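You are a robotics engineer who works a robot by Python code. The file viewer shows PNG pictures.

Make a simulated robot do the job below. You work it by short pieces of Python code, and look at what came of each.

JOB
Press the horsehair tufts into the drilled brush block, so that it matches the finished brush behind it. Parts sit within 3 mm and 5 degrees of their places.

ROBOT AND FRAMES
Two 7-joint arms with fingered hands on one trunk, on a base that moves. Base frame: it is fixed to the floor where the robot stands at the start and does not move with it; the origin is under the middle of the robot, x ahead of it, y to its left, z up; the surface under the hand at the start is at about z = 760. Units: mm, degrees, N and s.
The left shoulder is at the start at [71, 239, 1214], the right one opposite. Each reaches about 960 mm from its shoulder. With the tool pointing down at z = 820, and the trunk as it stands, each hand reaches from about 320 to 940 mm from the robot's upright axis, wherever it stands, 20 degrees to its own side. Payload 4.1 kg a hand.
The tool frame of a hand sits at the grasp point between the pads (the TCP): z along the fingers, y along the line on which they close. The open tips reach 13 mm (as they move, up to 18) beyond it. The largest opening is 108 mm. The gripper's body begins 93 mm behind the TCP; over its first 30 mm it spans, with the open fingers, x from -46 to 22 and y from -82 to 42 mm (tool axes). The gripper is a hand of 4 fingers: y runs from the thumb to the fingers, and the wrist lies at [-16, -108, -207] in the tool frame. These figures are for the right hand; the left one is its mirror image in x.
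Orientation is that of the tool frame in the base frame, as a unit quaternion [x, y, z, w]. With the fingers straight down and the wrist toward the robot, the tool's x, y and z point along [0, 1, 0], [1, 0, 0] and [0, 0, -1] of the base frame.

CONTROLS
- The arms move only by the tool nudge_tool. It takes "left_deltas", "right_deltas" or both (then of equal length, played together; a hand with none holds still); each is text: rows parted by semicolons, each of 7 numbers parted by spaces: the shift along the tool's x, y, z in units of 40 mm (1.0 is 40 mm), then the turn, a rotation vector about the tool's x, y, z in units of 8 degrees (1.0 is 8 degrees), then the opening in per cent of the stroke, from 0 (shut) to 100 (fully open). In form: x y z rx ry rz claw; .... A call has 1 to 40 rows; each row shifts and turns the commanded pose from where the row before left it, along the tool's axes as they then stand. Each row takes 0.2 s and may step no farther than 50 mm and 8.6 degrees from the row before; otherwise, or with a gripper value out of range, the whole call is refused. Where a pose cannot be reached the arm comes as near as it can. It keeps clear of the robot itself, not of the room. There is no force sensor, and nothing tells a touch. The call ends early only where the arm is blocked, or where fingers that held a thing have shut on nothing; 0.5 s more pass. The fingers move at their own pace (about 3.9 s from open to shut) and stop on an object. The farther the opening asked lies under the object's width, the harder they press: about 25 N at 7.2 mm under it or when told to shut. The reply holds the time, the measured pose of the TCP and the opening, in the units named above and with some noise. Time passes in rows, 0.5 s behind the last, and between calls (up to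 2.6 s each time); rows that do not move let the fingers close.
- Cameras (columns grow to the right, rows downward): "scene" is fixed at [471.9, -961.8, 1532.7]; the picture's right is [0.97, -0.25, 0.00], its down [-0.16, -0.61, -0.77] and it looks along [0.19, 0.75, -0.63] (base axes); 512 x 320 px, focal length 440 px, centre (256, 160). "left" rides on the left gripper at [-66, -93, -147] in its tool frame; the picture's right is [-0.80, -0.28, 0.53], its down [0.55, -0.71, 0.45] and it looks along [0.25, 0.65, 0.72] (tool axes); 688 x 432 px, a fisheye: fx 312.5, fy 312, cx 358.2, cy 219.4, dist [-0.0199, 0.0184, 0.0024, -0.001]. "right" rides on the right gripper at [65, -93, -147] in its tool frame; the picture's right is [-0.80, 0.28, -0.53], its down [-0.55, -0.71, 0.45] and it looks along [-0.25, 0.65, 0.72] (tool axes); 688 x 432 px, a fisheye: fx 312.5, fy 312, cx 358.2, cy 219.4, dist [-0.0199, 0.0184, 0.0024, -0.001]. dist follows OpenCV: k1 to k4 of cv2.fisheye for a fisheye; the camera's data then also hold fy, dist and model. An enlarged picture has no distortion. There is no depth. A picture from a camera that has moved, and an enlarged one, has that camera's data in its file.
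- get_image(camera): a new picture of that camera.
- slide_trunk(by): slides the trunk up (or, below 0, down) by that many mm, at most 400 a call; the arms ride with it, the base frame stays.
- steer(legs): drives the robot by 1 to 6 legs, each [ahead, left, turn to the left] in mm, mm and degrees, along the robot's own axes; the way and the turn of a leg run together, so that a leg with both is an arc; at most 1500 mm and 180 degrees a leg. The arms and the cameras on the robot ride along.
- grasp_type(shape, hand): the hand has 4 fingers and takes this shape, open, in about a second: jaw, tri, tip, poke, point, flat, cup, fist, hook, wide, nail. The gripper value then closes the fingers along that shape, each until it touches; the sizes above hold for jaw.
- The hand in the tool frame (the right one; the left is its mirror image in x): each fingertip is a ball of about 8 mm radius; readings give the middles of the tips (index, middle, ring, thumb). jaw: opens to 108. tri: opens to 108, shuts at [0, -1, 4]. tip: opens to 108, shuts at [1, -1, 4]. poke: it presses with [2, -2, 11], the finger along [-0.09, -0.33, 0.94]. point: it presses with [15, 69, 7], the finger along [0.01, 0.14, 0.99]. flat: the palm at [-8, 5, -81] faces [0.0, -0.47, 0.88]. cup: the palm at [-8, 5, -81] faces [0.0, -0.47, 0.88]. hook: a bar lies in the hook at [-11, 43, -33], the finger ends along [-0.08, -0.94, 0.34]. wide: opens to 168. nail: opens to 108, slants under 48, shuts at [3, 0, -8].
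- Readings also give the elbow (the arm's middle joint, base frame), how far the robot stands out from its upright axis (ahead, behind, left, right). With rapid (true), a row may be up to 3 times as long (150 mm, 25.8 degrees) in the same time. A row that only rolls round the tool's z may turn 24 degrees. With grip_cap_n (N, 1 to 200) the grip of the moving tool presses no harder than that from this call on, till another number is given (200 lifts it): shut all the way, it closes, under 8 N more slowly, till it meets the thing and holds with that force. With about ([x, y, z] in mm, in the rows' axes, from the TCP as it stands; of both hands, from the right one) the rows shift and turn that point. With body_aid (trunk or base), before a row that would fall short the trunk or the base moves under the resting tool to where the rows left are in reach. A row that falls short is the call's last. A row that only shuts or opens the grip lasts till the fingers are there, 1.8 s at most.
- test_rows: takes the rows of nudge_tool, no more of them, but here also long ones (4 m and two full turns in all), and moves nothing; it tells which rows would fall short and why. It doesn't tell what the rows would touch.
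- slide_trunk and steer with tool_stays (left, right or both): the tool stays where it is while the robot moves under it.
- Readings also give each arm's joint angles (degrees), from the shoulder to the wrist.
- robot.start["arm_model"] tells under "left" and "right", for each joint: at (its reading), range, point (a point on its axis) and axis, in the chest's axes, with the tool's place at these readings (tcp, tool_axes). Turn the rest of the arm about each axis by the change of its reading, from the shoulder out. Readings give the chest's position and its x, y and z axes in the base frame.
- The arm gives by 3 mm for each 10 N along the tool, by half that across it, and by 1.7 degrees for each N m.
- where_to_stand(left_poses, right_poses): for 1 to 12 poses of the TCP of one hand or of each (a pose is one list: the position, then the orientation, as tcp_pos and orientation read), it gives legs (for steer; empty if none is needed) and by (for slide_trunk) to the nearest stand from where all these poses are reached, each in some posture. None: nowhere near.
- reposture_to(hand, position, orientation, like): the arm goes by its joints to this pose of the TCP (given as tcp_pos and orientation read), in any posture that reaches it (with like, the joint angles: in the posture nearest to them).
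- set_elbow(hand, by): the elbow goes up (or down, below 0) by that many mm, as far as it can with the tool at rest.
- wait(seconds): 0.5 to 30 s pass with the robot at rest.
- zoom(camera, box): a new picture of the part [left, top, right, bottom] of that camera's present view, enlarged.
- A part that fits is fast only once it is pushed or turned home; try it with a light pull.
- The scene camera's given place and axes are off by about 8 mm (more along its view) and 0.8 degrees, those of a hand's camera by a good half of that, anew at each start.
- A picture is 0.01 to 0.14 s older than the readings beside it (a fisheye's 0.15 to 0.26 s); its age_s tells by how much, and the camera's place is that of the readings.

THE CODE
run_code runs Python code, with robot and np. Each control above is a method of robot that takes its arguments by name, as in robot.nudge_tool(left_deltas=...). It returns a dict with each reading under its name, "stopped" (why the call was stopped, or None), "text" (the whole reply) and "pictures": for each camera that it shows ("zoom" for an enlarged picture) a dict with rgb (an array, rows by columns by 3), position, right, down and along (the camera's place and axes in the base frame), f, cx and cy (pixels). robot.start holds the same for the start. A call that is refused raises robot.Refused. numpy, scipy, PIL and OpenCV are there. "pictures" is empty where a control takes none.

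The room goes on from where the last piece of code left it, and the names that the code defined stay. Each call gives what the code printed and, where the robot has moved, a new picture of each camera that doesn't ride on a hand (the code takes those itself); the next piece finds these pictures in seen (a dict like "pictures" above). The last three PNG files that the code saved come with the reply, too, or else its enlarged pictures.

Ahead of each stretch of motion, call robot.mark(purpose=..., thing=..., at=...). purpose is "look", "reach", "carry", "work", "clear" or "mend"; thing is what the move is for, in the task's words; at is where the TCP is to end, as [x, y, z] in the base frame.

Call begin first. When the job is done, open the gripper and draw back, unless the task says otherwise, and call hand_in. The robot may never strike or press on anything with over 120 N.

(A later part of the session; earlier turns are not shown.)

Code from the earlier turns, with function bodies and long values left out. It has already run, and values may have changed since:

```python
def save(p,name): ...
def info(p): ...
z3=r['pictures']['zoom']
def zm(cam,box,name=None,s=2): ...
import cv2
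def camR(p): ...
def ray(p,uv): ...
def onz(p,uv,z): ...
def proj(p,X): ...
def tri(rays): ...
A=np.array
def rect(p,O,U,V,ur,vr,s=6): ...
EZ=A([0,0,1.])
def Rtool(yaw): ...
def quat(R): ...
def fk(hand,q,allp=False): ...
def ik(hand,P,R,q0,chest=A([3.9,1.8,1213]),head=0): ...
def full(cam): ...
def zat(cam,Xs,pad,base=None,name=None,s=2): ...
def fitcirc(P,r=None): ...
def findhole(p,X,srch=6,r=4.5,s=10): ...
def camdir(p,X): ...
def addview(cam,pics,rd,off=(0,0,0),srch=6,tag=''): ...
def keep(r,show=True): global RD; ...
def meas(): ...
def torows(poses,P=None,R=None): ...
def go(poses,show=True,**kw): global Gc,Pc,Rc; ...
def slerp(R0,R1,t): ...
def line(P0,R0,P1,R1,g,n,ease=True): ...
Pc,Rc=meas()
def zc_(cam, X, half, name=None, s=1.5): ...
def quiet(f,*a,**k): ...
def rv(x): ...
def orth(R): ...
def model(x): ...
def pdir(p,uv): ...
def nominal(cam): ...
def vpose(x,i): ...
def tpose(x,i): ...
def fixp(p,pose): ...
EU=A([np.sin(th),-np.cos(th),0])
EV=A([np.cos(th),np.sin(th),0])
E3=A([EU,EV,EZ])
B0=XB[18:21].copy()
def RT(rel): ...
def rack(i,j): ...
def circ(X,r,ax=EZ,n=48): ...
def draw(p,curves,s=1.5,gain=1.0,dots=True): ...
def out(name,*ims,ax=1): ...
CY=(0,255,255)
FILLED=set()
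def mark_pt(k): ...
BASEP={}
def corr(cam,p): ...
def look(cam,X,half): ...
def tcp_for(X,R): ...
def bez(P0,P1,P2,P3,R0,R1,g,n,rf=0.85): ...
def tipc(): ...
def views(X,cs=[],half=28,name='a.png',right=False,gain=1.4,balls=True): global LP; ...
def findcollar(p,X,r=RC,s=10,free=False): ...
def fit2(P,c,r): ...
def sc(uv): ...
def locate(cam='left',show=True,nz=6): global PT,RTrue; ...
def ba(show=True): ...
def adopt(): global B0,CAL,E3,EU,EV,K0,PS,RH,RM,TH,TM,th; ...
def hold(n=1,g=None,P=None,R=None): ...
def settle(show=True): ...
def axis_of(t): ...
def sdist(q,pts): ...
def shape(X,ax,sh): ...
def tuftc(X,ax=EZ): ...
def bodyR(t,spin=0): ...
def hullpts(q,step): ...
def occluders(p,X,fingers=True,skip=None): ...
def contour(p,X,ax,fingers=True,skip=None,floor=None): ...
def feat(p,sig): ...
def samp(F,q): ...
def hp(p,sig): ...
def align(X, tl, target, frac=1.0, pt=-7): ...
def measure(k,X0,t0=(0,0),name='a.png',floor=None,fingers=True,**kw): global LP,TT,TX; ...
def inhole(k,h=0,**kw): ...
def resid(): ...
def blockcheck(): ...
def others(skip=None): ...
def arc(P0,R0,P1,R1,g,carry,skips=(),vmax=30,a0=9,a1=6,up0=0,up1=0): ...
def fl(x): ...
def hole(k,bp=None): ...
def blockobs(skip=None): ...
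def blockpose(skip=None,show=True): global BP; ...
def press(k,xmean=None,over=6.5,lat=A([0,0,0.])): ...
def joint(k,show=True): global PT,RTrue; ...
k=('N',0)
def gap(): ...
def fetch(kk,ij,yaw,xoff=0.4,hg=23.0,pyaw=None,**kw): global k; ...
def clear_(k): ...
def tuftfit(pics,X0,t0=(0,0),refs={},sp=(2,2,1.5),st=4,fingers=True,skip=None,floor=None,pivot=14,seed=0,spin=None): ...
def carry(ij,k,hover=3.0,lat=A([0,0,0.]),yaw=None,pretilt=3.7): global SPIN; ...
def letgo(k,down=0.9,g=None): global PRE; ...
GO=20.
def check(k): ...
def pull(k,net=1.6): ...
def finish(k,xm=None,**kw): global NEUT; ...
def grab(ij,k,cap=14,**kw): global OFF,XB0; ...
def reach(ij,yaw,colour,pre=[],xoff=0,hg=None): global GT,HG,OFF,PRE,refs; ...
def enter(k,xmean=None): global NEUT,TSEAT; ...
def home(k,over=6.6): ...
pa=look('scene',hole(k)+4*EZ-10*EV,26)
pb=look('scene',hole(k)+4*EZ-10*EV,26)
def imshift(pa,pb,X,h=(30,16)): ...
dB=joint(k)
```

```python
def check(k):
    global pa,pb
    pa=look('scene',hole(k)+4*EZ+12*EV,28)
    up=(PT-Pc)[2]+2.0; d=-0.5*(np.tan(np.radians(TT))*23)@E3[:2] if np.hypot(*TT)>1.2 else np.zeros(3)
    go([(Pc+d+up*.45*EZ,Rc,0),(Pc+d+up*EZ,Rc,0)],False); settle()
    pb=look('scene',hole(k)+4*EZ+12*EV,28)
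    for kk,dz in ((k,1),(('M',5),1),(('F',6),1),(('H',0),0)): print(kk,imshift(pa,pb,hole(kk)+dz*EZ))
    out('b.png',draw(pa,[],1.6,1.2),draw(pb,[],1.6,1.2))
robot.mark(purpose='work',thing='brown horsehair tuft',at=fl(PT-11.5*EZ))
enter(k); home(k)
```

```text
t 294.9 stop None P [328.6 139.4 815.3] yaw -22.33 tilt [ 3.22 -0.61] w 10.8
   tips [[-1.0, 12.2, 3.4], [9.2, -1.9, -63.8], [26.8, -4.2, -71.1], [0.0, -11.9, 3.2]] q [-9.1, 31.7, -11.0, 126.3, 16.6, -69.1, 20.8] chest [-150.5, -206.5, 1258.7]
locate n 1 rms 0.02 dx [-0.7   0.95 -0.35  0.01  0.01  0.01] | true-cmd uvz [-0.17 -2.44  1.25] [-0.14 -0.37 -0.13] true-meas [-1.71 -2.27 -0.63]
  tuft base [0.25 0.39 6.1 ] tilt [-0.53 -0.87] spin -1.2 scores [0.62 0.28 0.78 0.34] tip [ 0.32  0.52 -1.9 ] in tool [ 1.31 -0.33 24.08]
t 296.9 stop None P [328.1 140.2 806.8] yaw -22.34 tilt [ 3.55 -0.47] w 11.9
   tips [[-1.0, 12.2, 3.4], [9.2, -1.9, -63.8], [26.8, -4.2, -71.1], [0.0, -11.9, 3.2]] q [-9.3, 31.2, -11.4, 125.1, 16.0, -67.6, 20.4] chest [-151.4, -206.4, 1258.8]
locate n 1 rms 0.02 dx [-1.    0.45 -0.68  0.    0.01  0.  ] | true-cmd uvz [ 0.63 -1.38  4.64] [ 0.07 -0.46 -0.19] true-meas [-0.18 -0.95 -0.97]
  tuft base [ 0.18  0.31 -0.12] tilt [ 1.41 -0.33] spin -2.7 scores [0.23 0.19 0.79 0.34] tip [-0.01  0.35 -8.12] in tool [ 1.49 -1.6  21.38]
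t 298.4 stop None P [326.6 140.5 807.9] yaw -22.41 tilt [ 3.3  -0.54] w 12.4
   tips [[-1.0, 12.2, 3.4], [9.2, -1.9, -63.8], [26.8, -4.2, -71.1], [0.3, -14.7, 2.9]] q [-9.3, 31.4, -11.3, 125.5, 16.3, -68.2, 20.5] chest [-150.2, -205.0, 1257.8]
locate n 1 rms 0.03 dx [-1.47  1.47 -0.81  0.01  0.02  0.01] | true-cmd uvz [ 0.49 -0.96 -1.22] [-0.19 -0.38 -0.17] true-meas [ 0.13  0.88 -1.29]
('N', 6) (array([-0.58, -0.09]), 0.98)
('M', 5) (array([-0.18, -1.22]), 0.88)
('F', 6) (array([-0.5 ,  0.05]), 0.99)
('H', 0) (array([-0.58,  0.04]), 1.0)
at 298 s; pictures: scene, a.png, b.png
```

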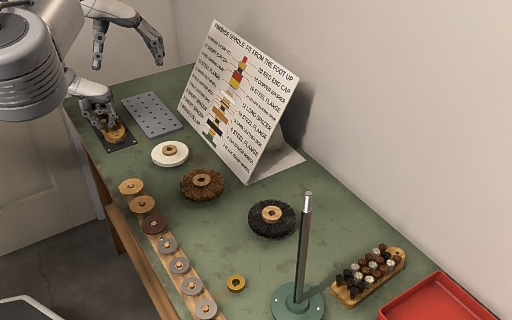

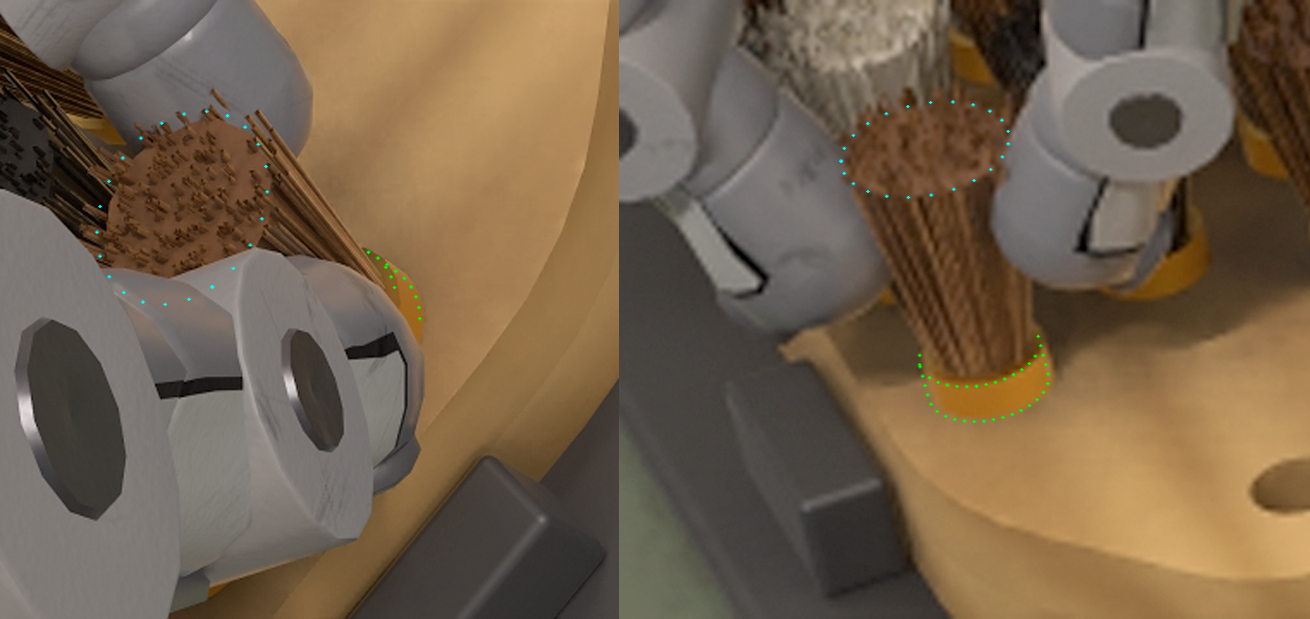

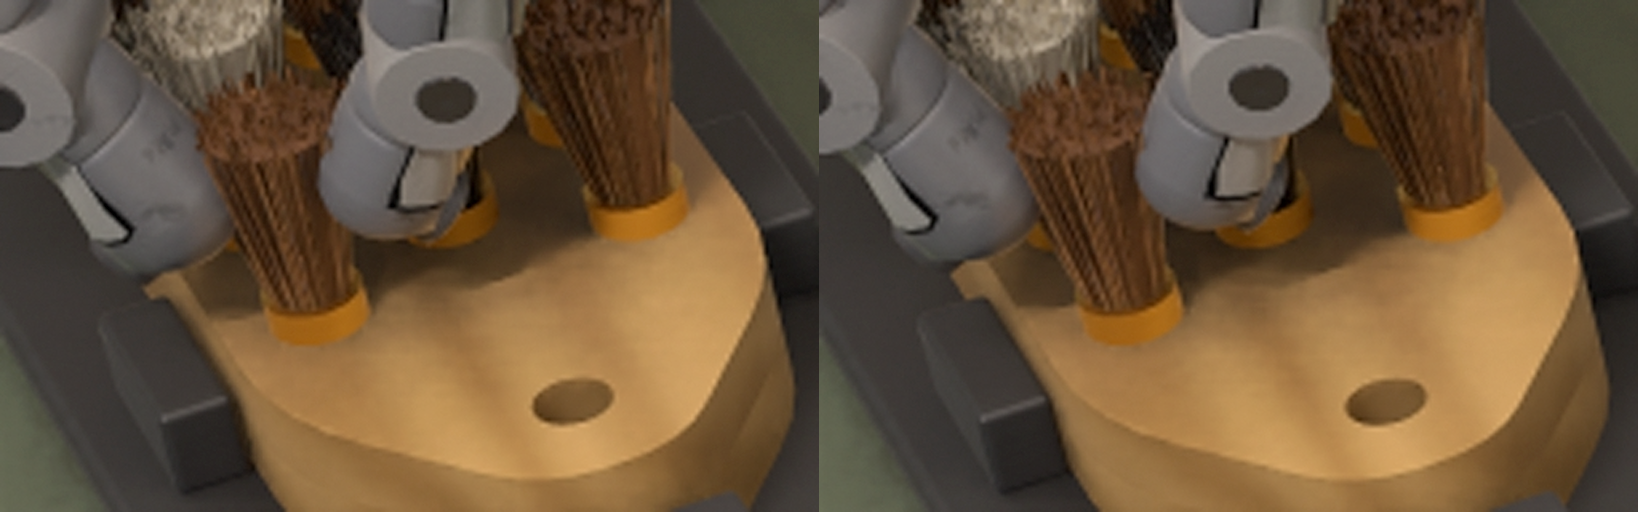

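```python
pa=pb
go([(Pc+0.9*EZ,Rc,0)],False); settle()
pb=look('scene',hole(k)+4*EZ+12*EV,28)
for kk,dz in ((k,1),(('F',6),1),(('H',0),0)): print(kk,imshift(pa,pb,hole(kk)+dz*EZ))
print('block edge by the tuft',imshift(pa,pb,hole(k)+17*EU-8*EV))
out('b.png',draw(pa,[],1.6,1.2),draw(pb,[],1.6,1.2))
```

```text
t 299.6 stop None P [328.4 139.6 808.6] yaw -22.41 tilt [ 3.3  -0.54] w 11.0
   tips [[-1.0, 12.2, 3.4], [9.2, -1.9, -63.8], [26.8, -4.2, -71.1], [0.3, -14.7, 2.9]] q [-9.2, 31.4, -11.2, 125.5, 16.4, -68.3, 20.5] chest [-150.2, -205.0, 1257.8]
locate n 1 rms 0.02 dx [-0.42  1.38 -0.08  0.01  0.    0.01] | true-cmd uvz [ 0.09 -1.81  0.04] [-0.27 -0.33 -0.14] true-meas [-1.66 -1.42  0.17]
('N', 6) (array([ 0.04, -0.13]), 0.99)
('F', 6) (array([ 0.05, -0.05]), 1.0)
('H', 0) (array([ 0.04, -0.04]), 1.0)
block edge by the tuft (array([-0.09, -0.09]), 0.98)
at 300 s; pictures: scene, b.png
```

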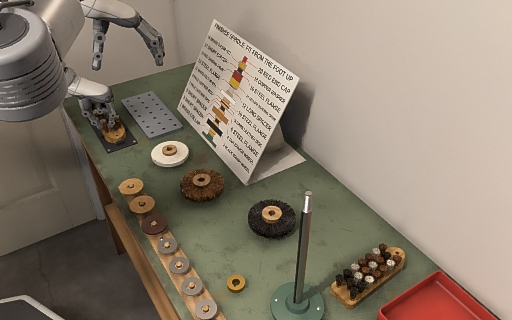

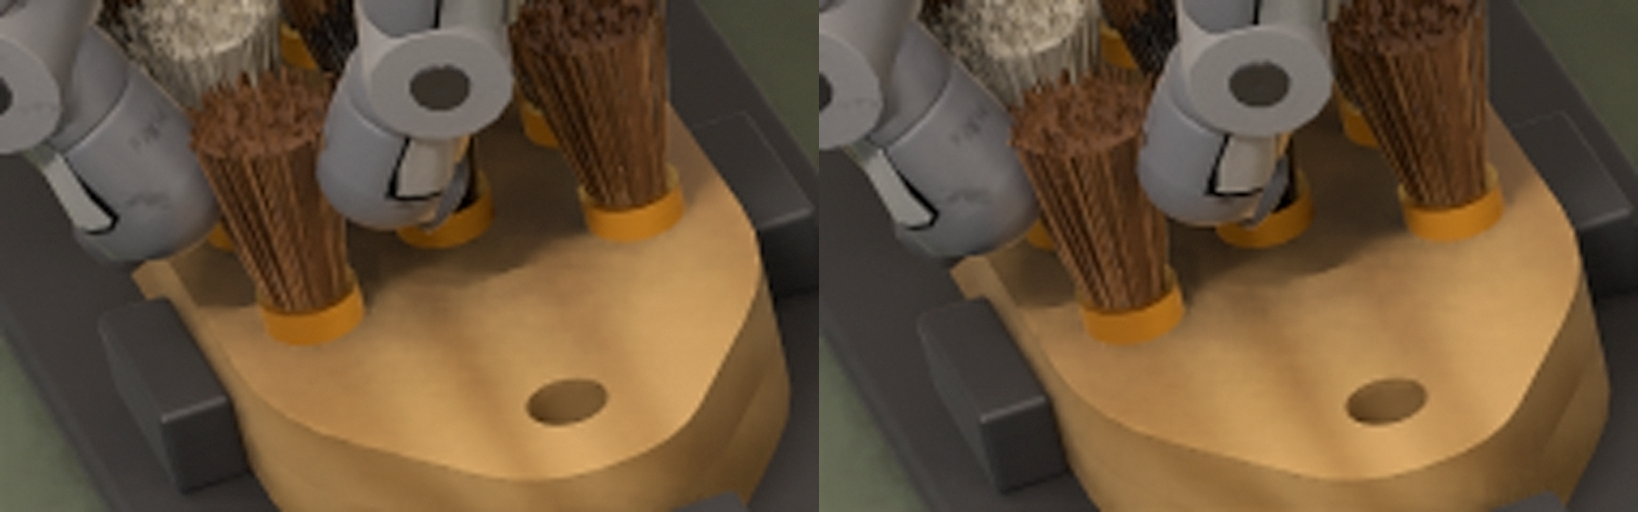

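```python
letgo(k,1.0)
T=B0+45*EU-15*EV+140*EZ
robot.mark(purpose='clear',thing='finished brush block',at=fl(T))
ps=[(Pc+7*EZ,Rc,GO),(Pc+20*EZ,Rc,GO)]; P1=ps[-1][0]
ps+=bez(P1,P1+35*EZ,T-A([0,0,15])+(P1-T)*A([.3,.3,0]),T,Rc,RT(-10),100,8)
t=robot.test_rows(left_deltas=torows(ps)[0]); print(t['text']); assert 'every row is in reach' in t['text']
go(ps); keep(robot.wait(seconds=1.5)); blockpose(); locate()
save(BASEP['left'],'l.png')
C=hole(('M',2))+10*EU+14*EZ
tops=[(circ(hole(kk)+27*EZ,7.4,n=20),CY) for kk in FILLED]
pS=look('scene',C,62); pL=look('left',C,80)
out('a.png',draw(pS,[],2.5,1.2)); out('b.png',draw(pL,tops,1.8,1.3))
```

```text
open 20.5 37.7
every row is in reach
left fingertips at the last pose, as now bent (base frame): [[324.0, 221.0, 920.0], [301.0, 228.0, 981.0], [295.0, 245.0, 986.0], [287.0, 217.0, 921.0]]
t 303.7 stop None P [305.9 218.7 923.9] yaw -10.26 tilt [-0.22 -0.42] w 103.6
   tips [[-0.4, 60.2, 3.9], [9.2, -4.5, -51.8], [27.4, -6.9, -60.6], [7.3, -60.5, 2.3]] q [-6.6, 39.6, 3.9, 136.6, 28.1, -89.2, 30.0] chest [-150.7, -205.0, 1257.5]
   meas-cmd [-0.43 -1.23 -0.61] [-0.42  0.22 -0.04]
t 305.2 stop None P [306.  218.6 923.7] yaw -10.26 tilt [-0.22 -0.42] w 103.6
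   tips [[-0.4, 60.2, 3.9], [9.2, -4.5, -51.8], [27.4, -6.9, -60.6], [7.3, -60.5, 2.3]] q [-6.6, 39.6, 3.9, 136.6, 28.0, -89.2, 30.0] chest [-150.6, -205.1, 1257.5]
  block pose [-0.45 -0.26 -0.01] n 1 rms 0.56
locate n 17 rms 0.33 dx [-0.89  0.07  1.19  0.1  -0.   -0.01] | true-cmd uvz [-0.65 -1.53 -0.04] [-0.33 -0.24 -0.02] true-meas [-1.82 -0.81  0.77]
at 305 s; pictures: scene, l.png, a.png, b.png
```

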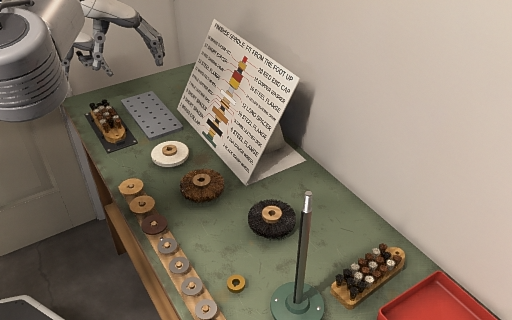

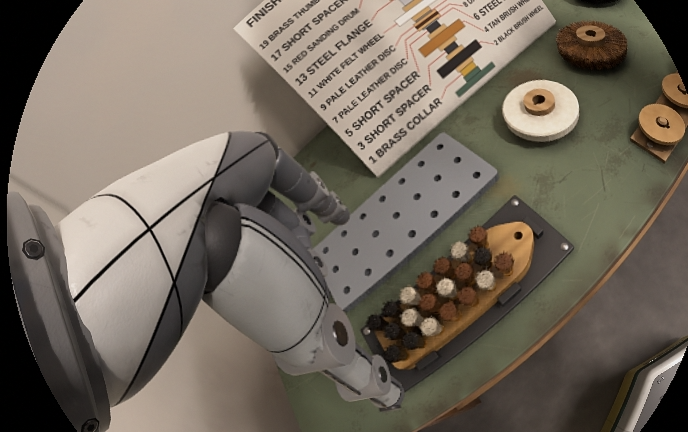

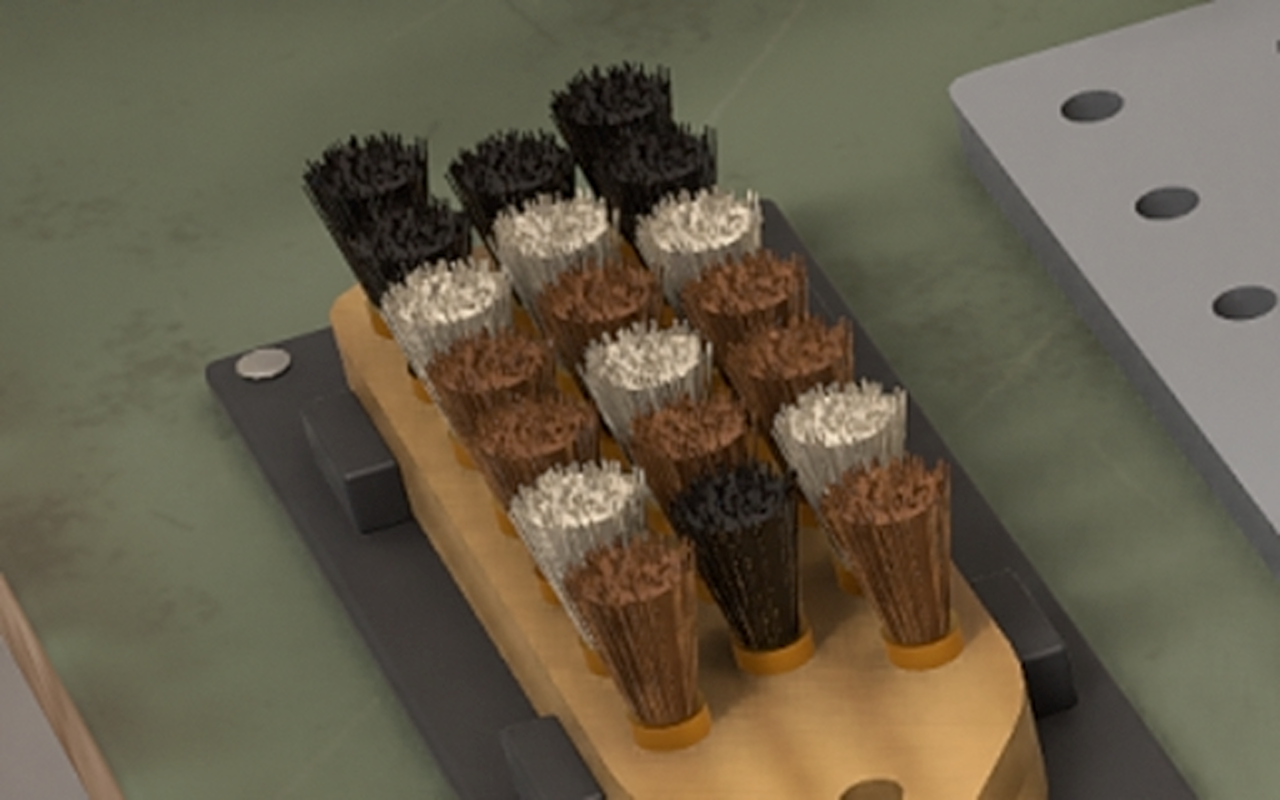

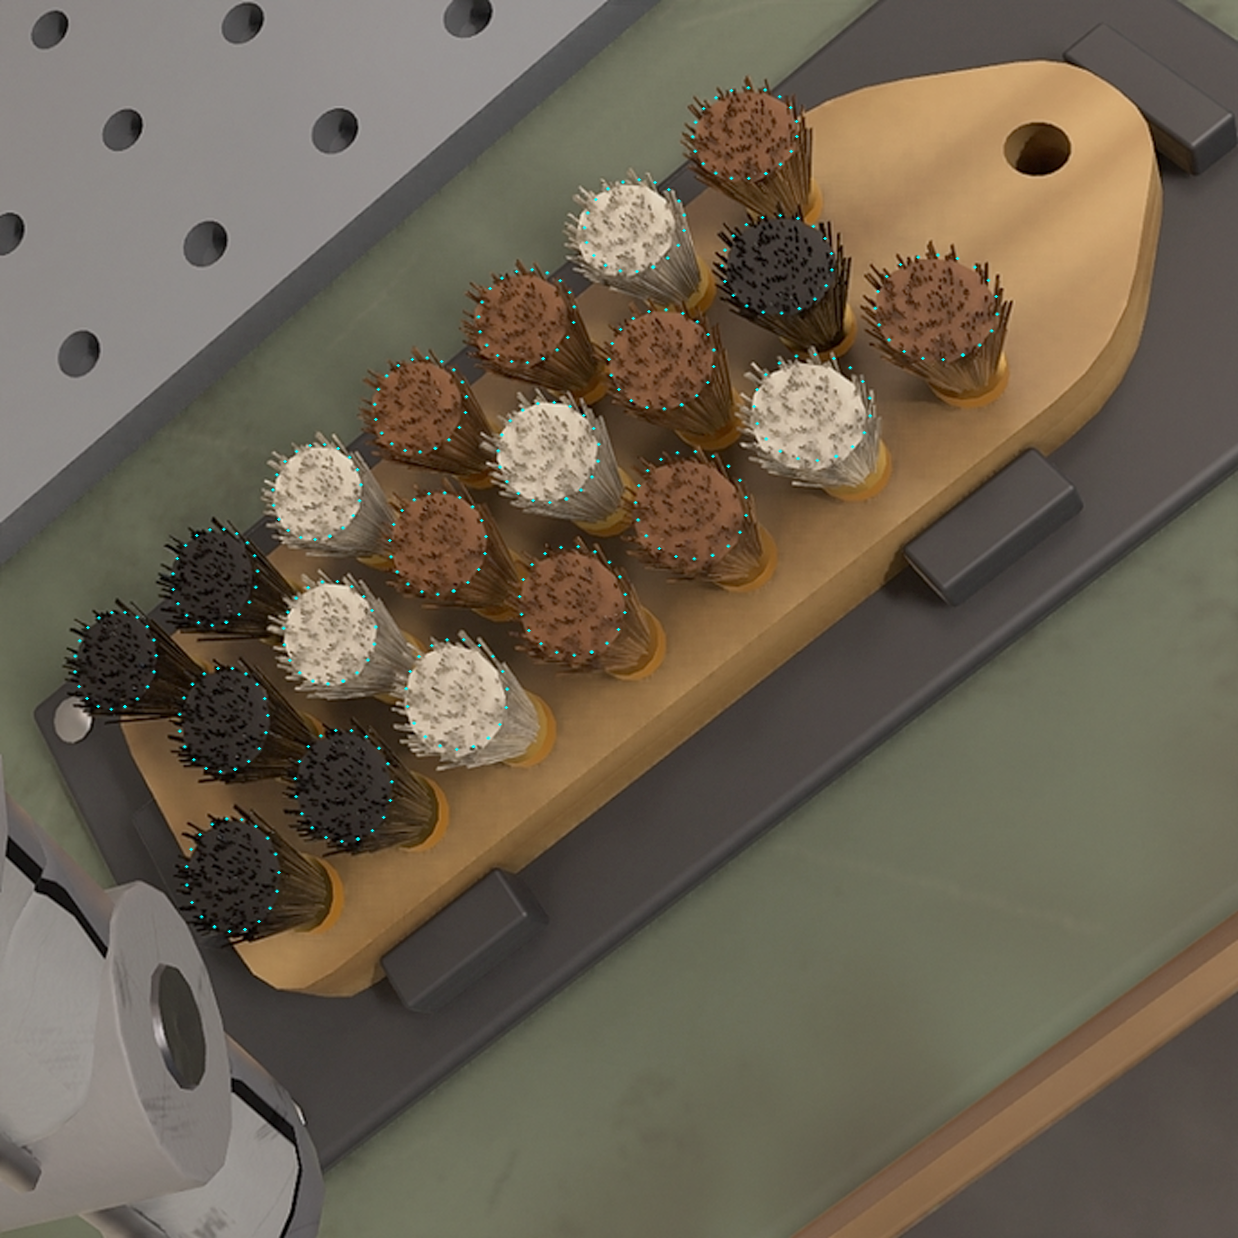

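```python
zf=zm('scene',[322,236,420,312])
out('a.png',draw(pL,[],1.0,1.2),draw(zf,[],2.15,1.1)[:,100:-100])
out('b.png',draw(pS,tops,2.2,1.3))
zz=zm('scene',[0,0,512,320]); out('c.png',draw(z3,[],1.8),draw(zz,[],1.8))
print(RD['left_width'],RD['right_width'],RD['stopped'])
```

```text
103.6 107.8 None
at 305 s; pictures: a.png, b.png, c.png
```

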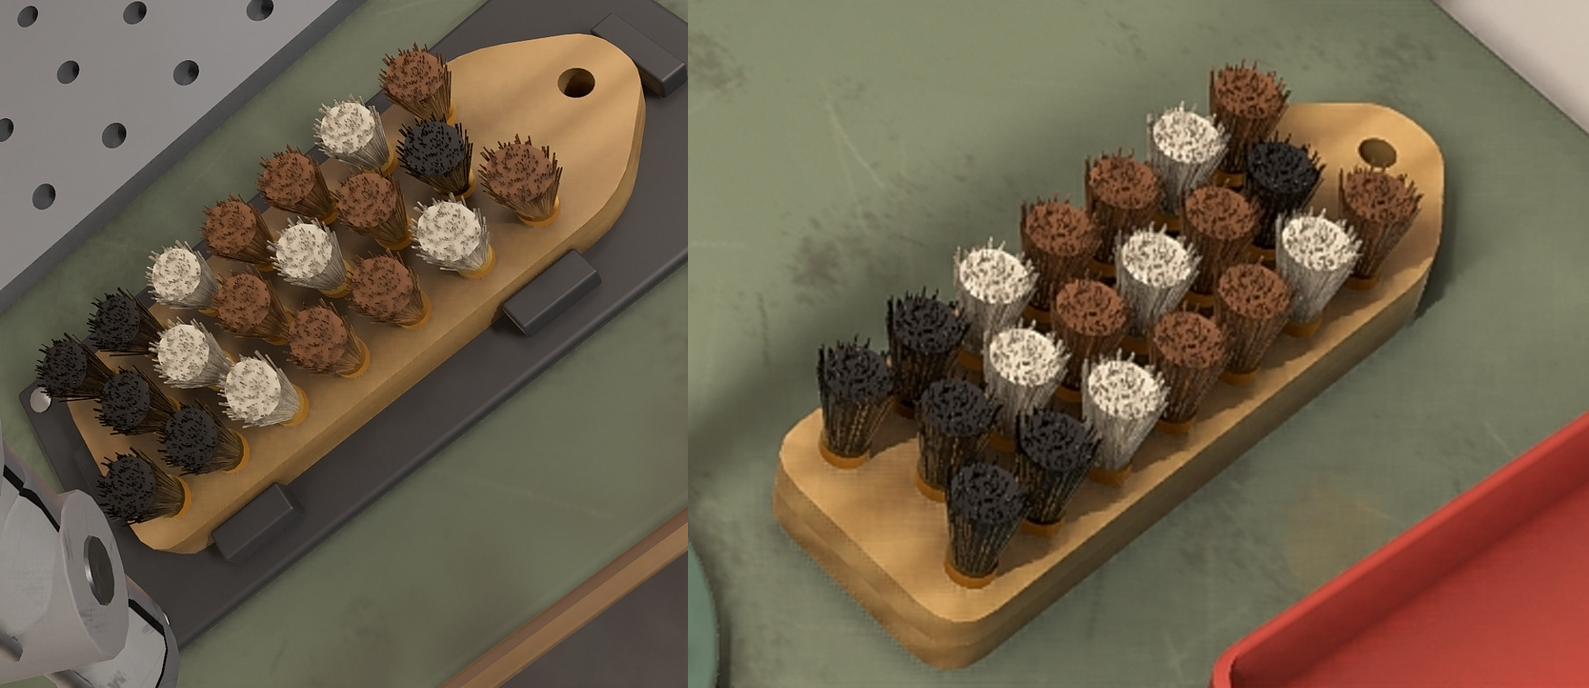

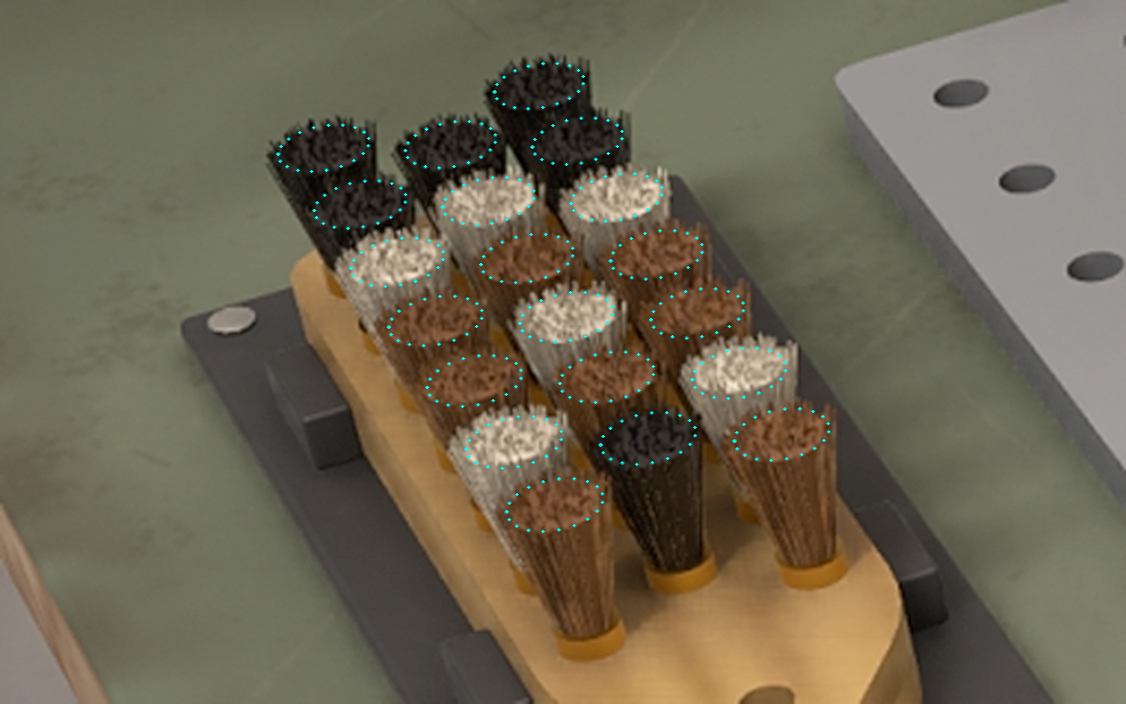

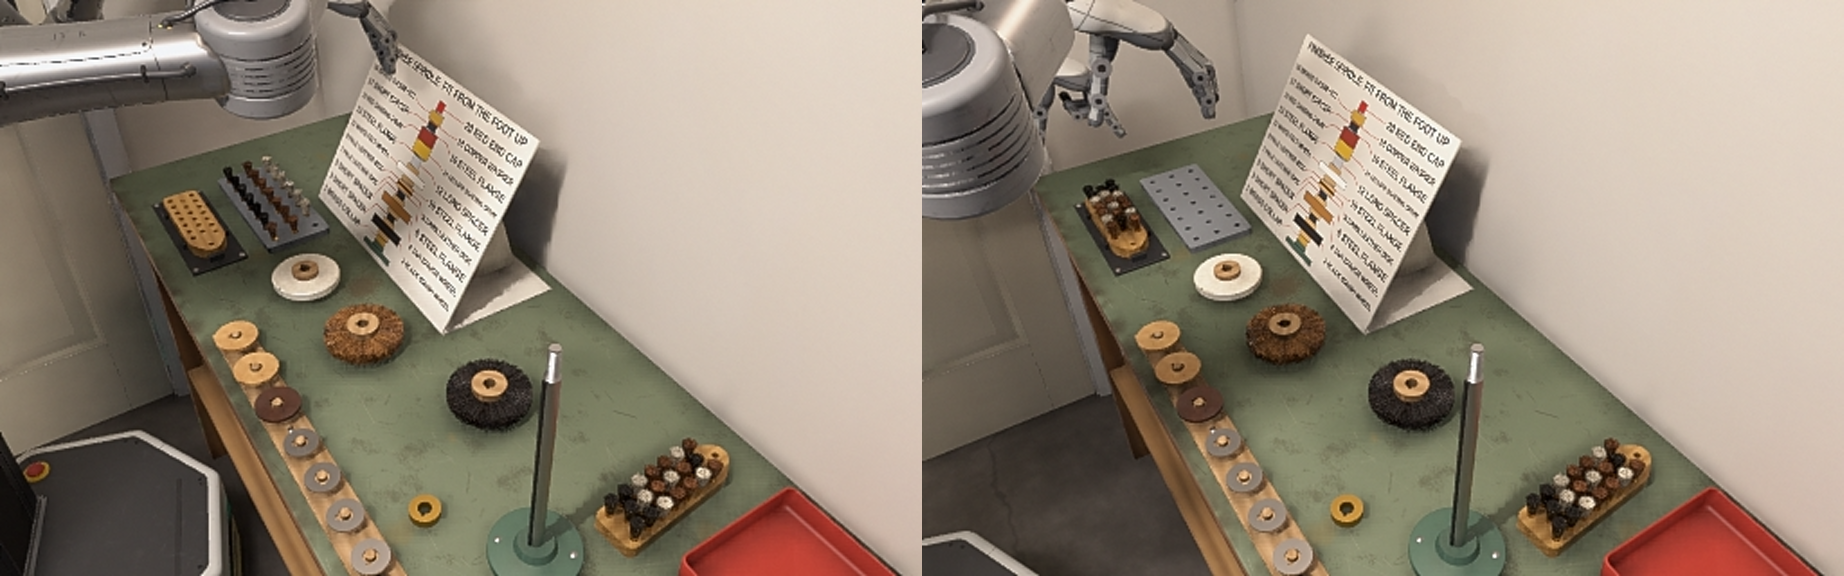

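Request:
hand_in()

```text
Handed in.
```

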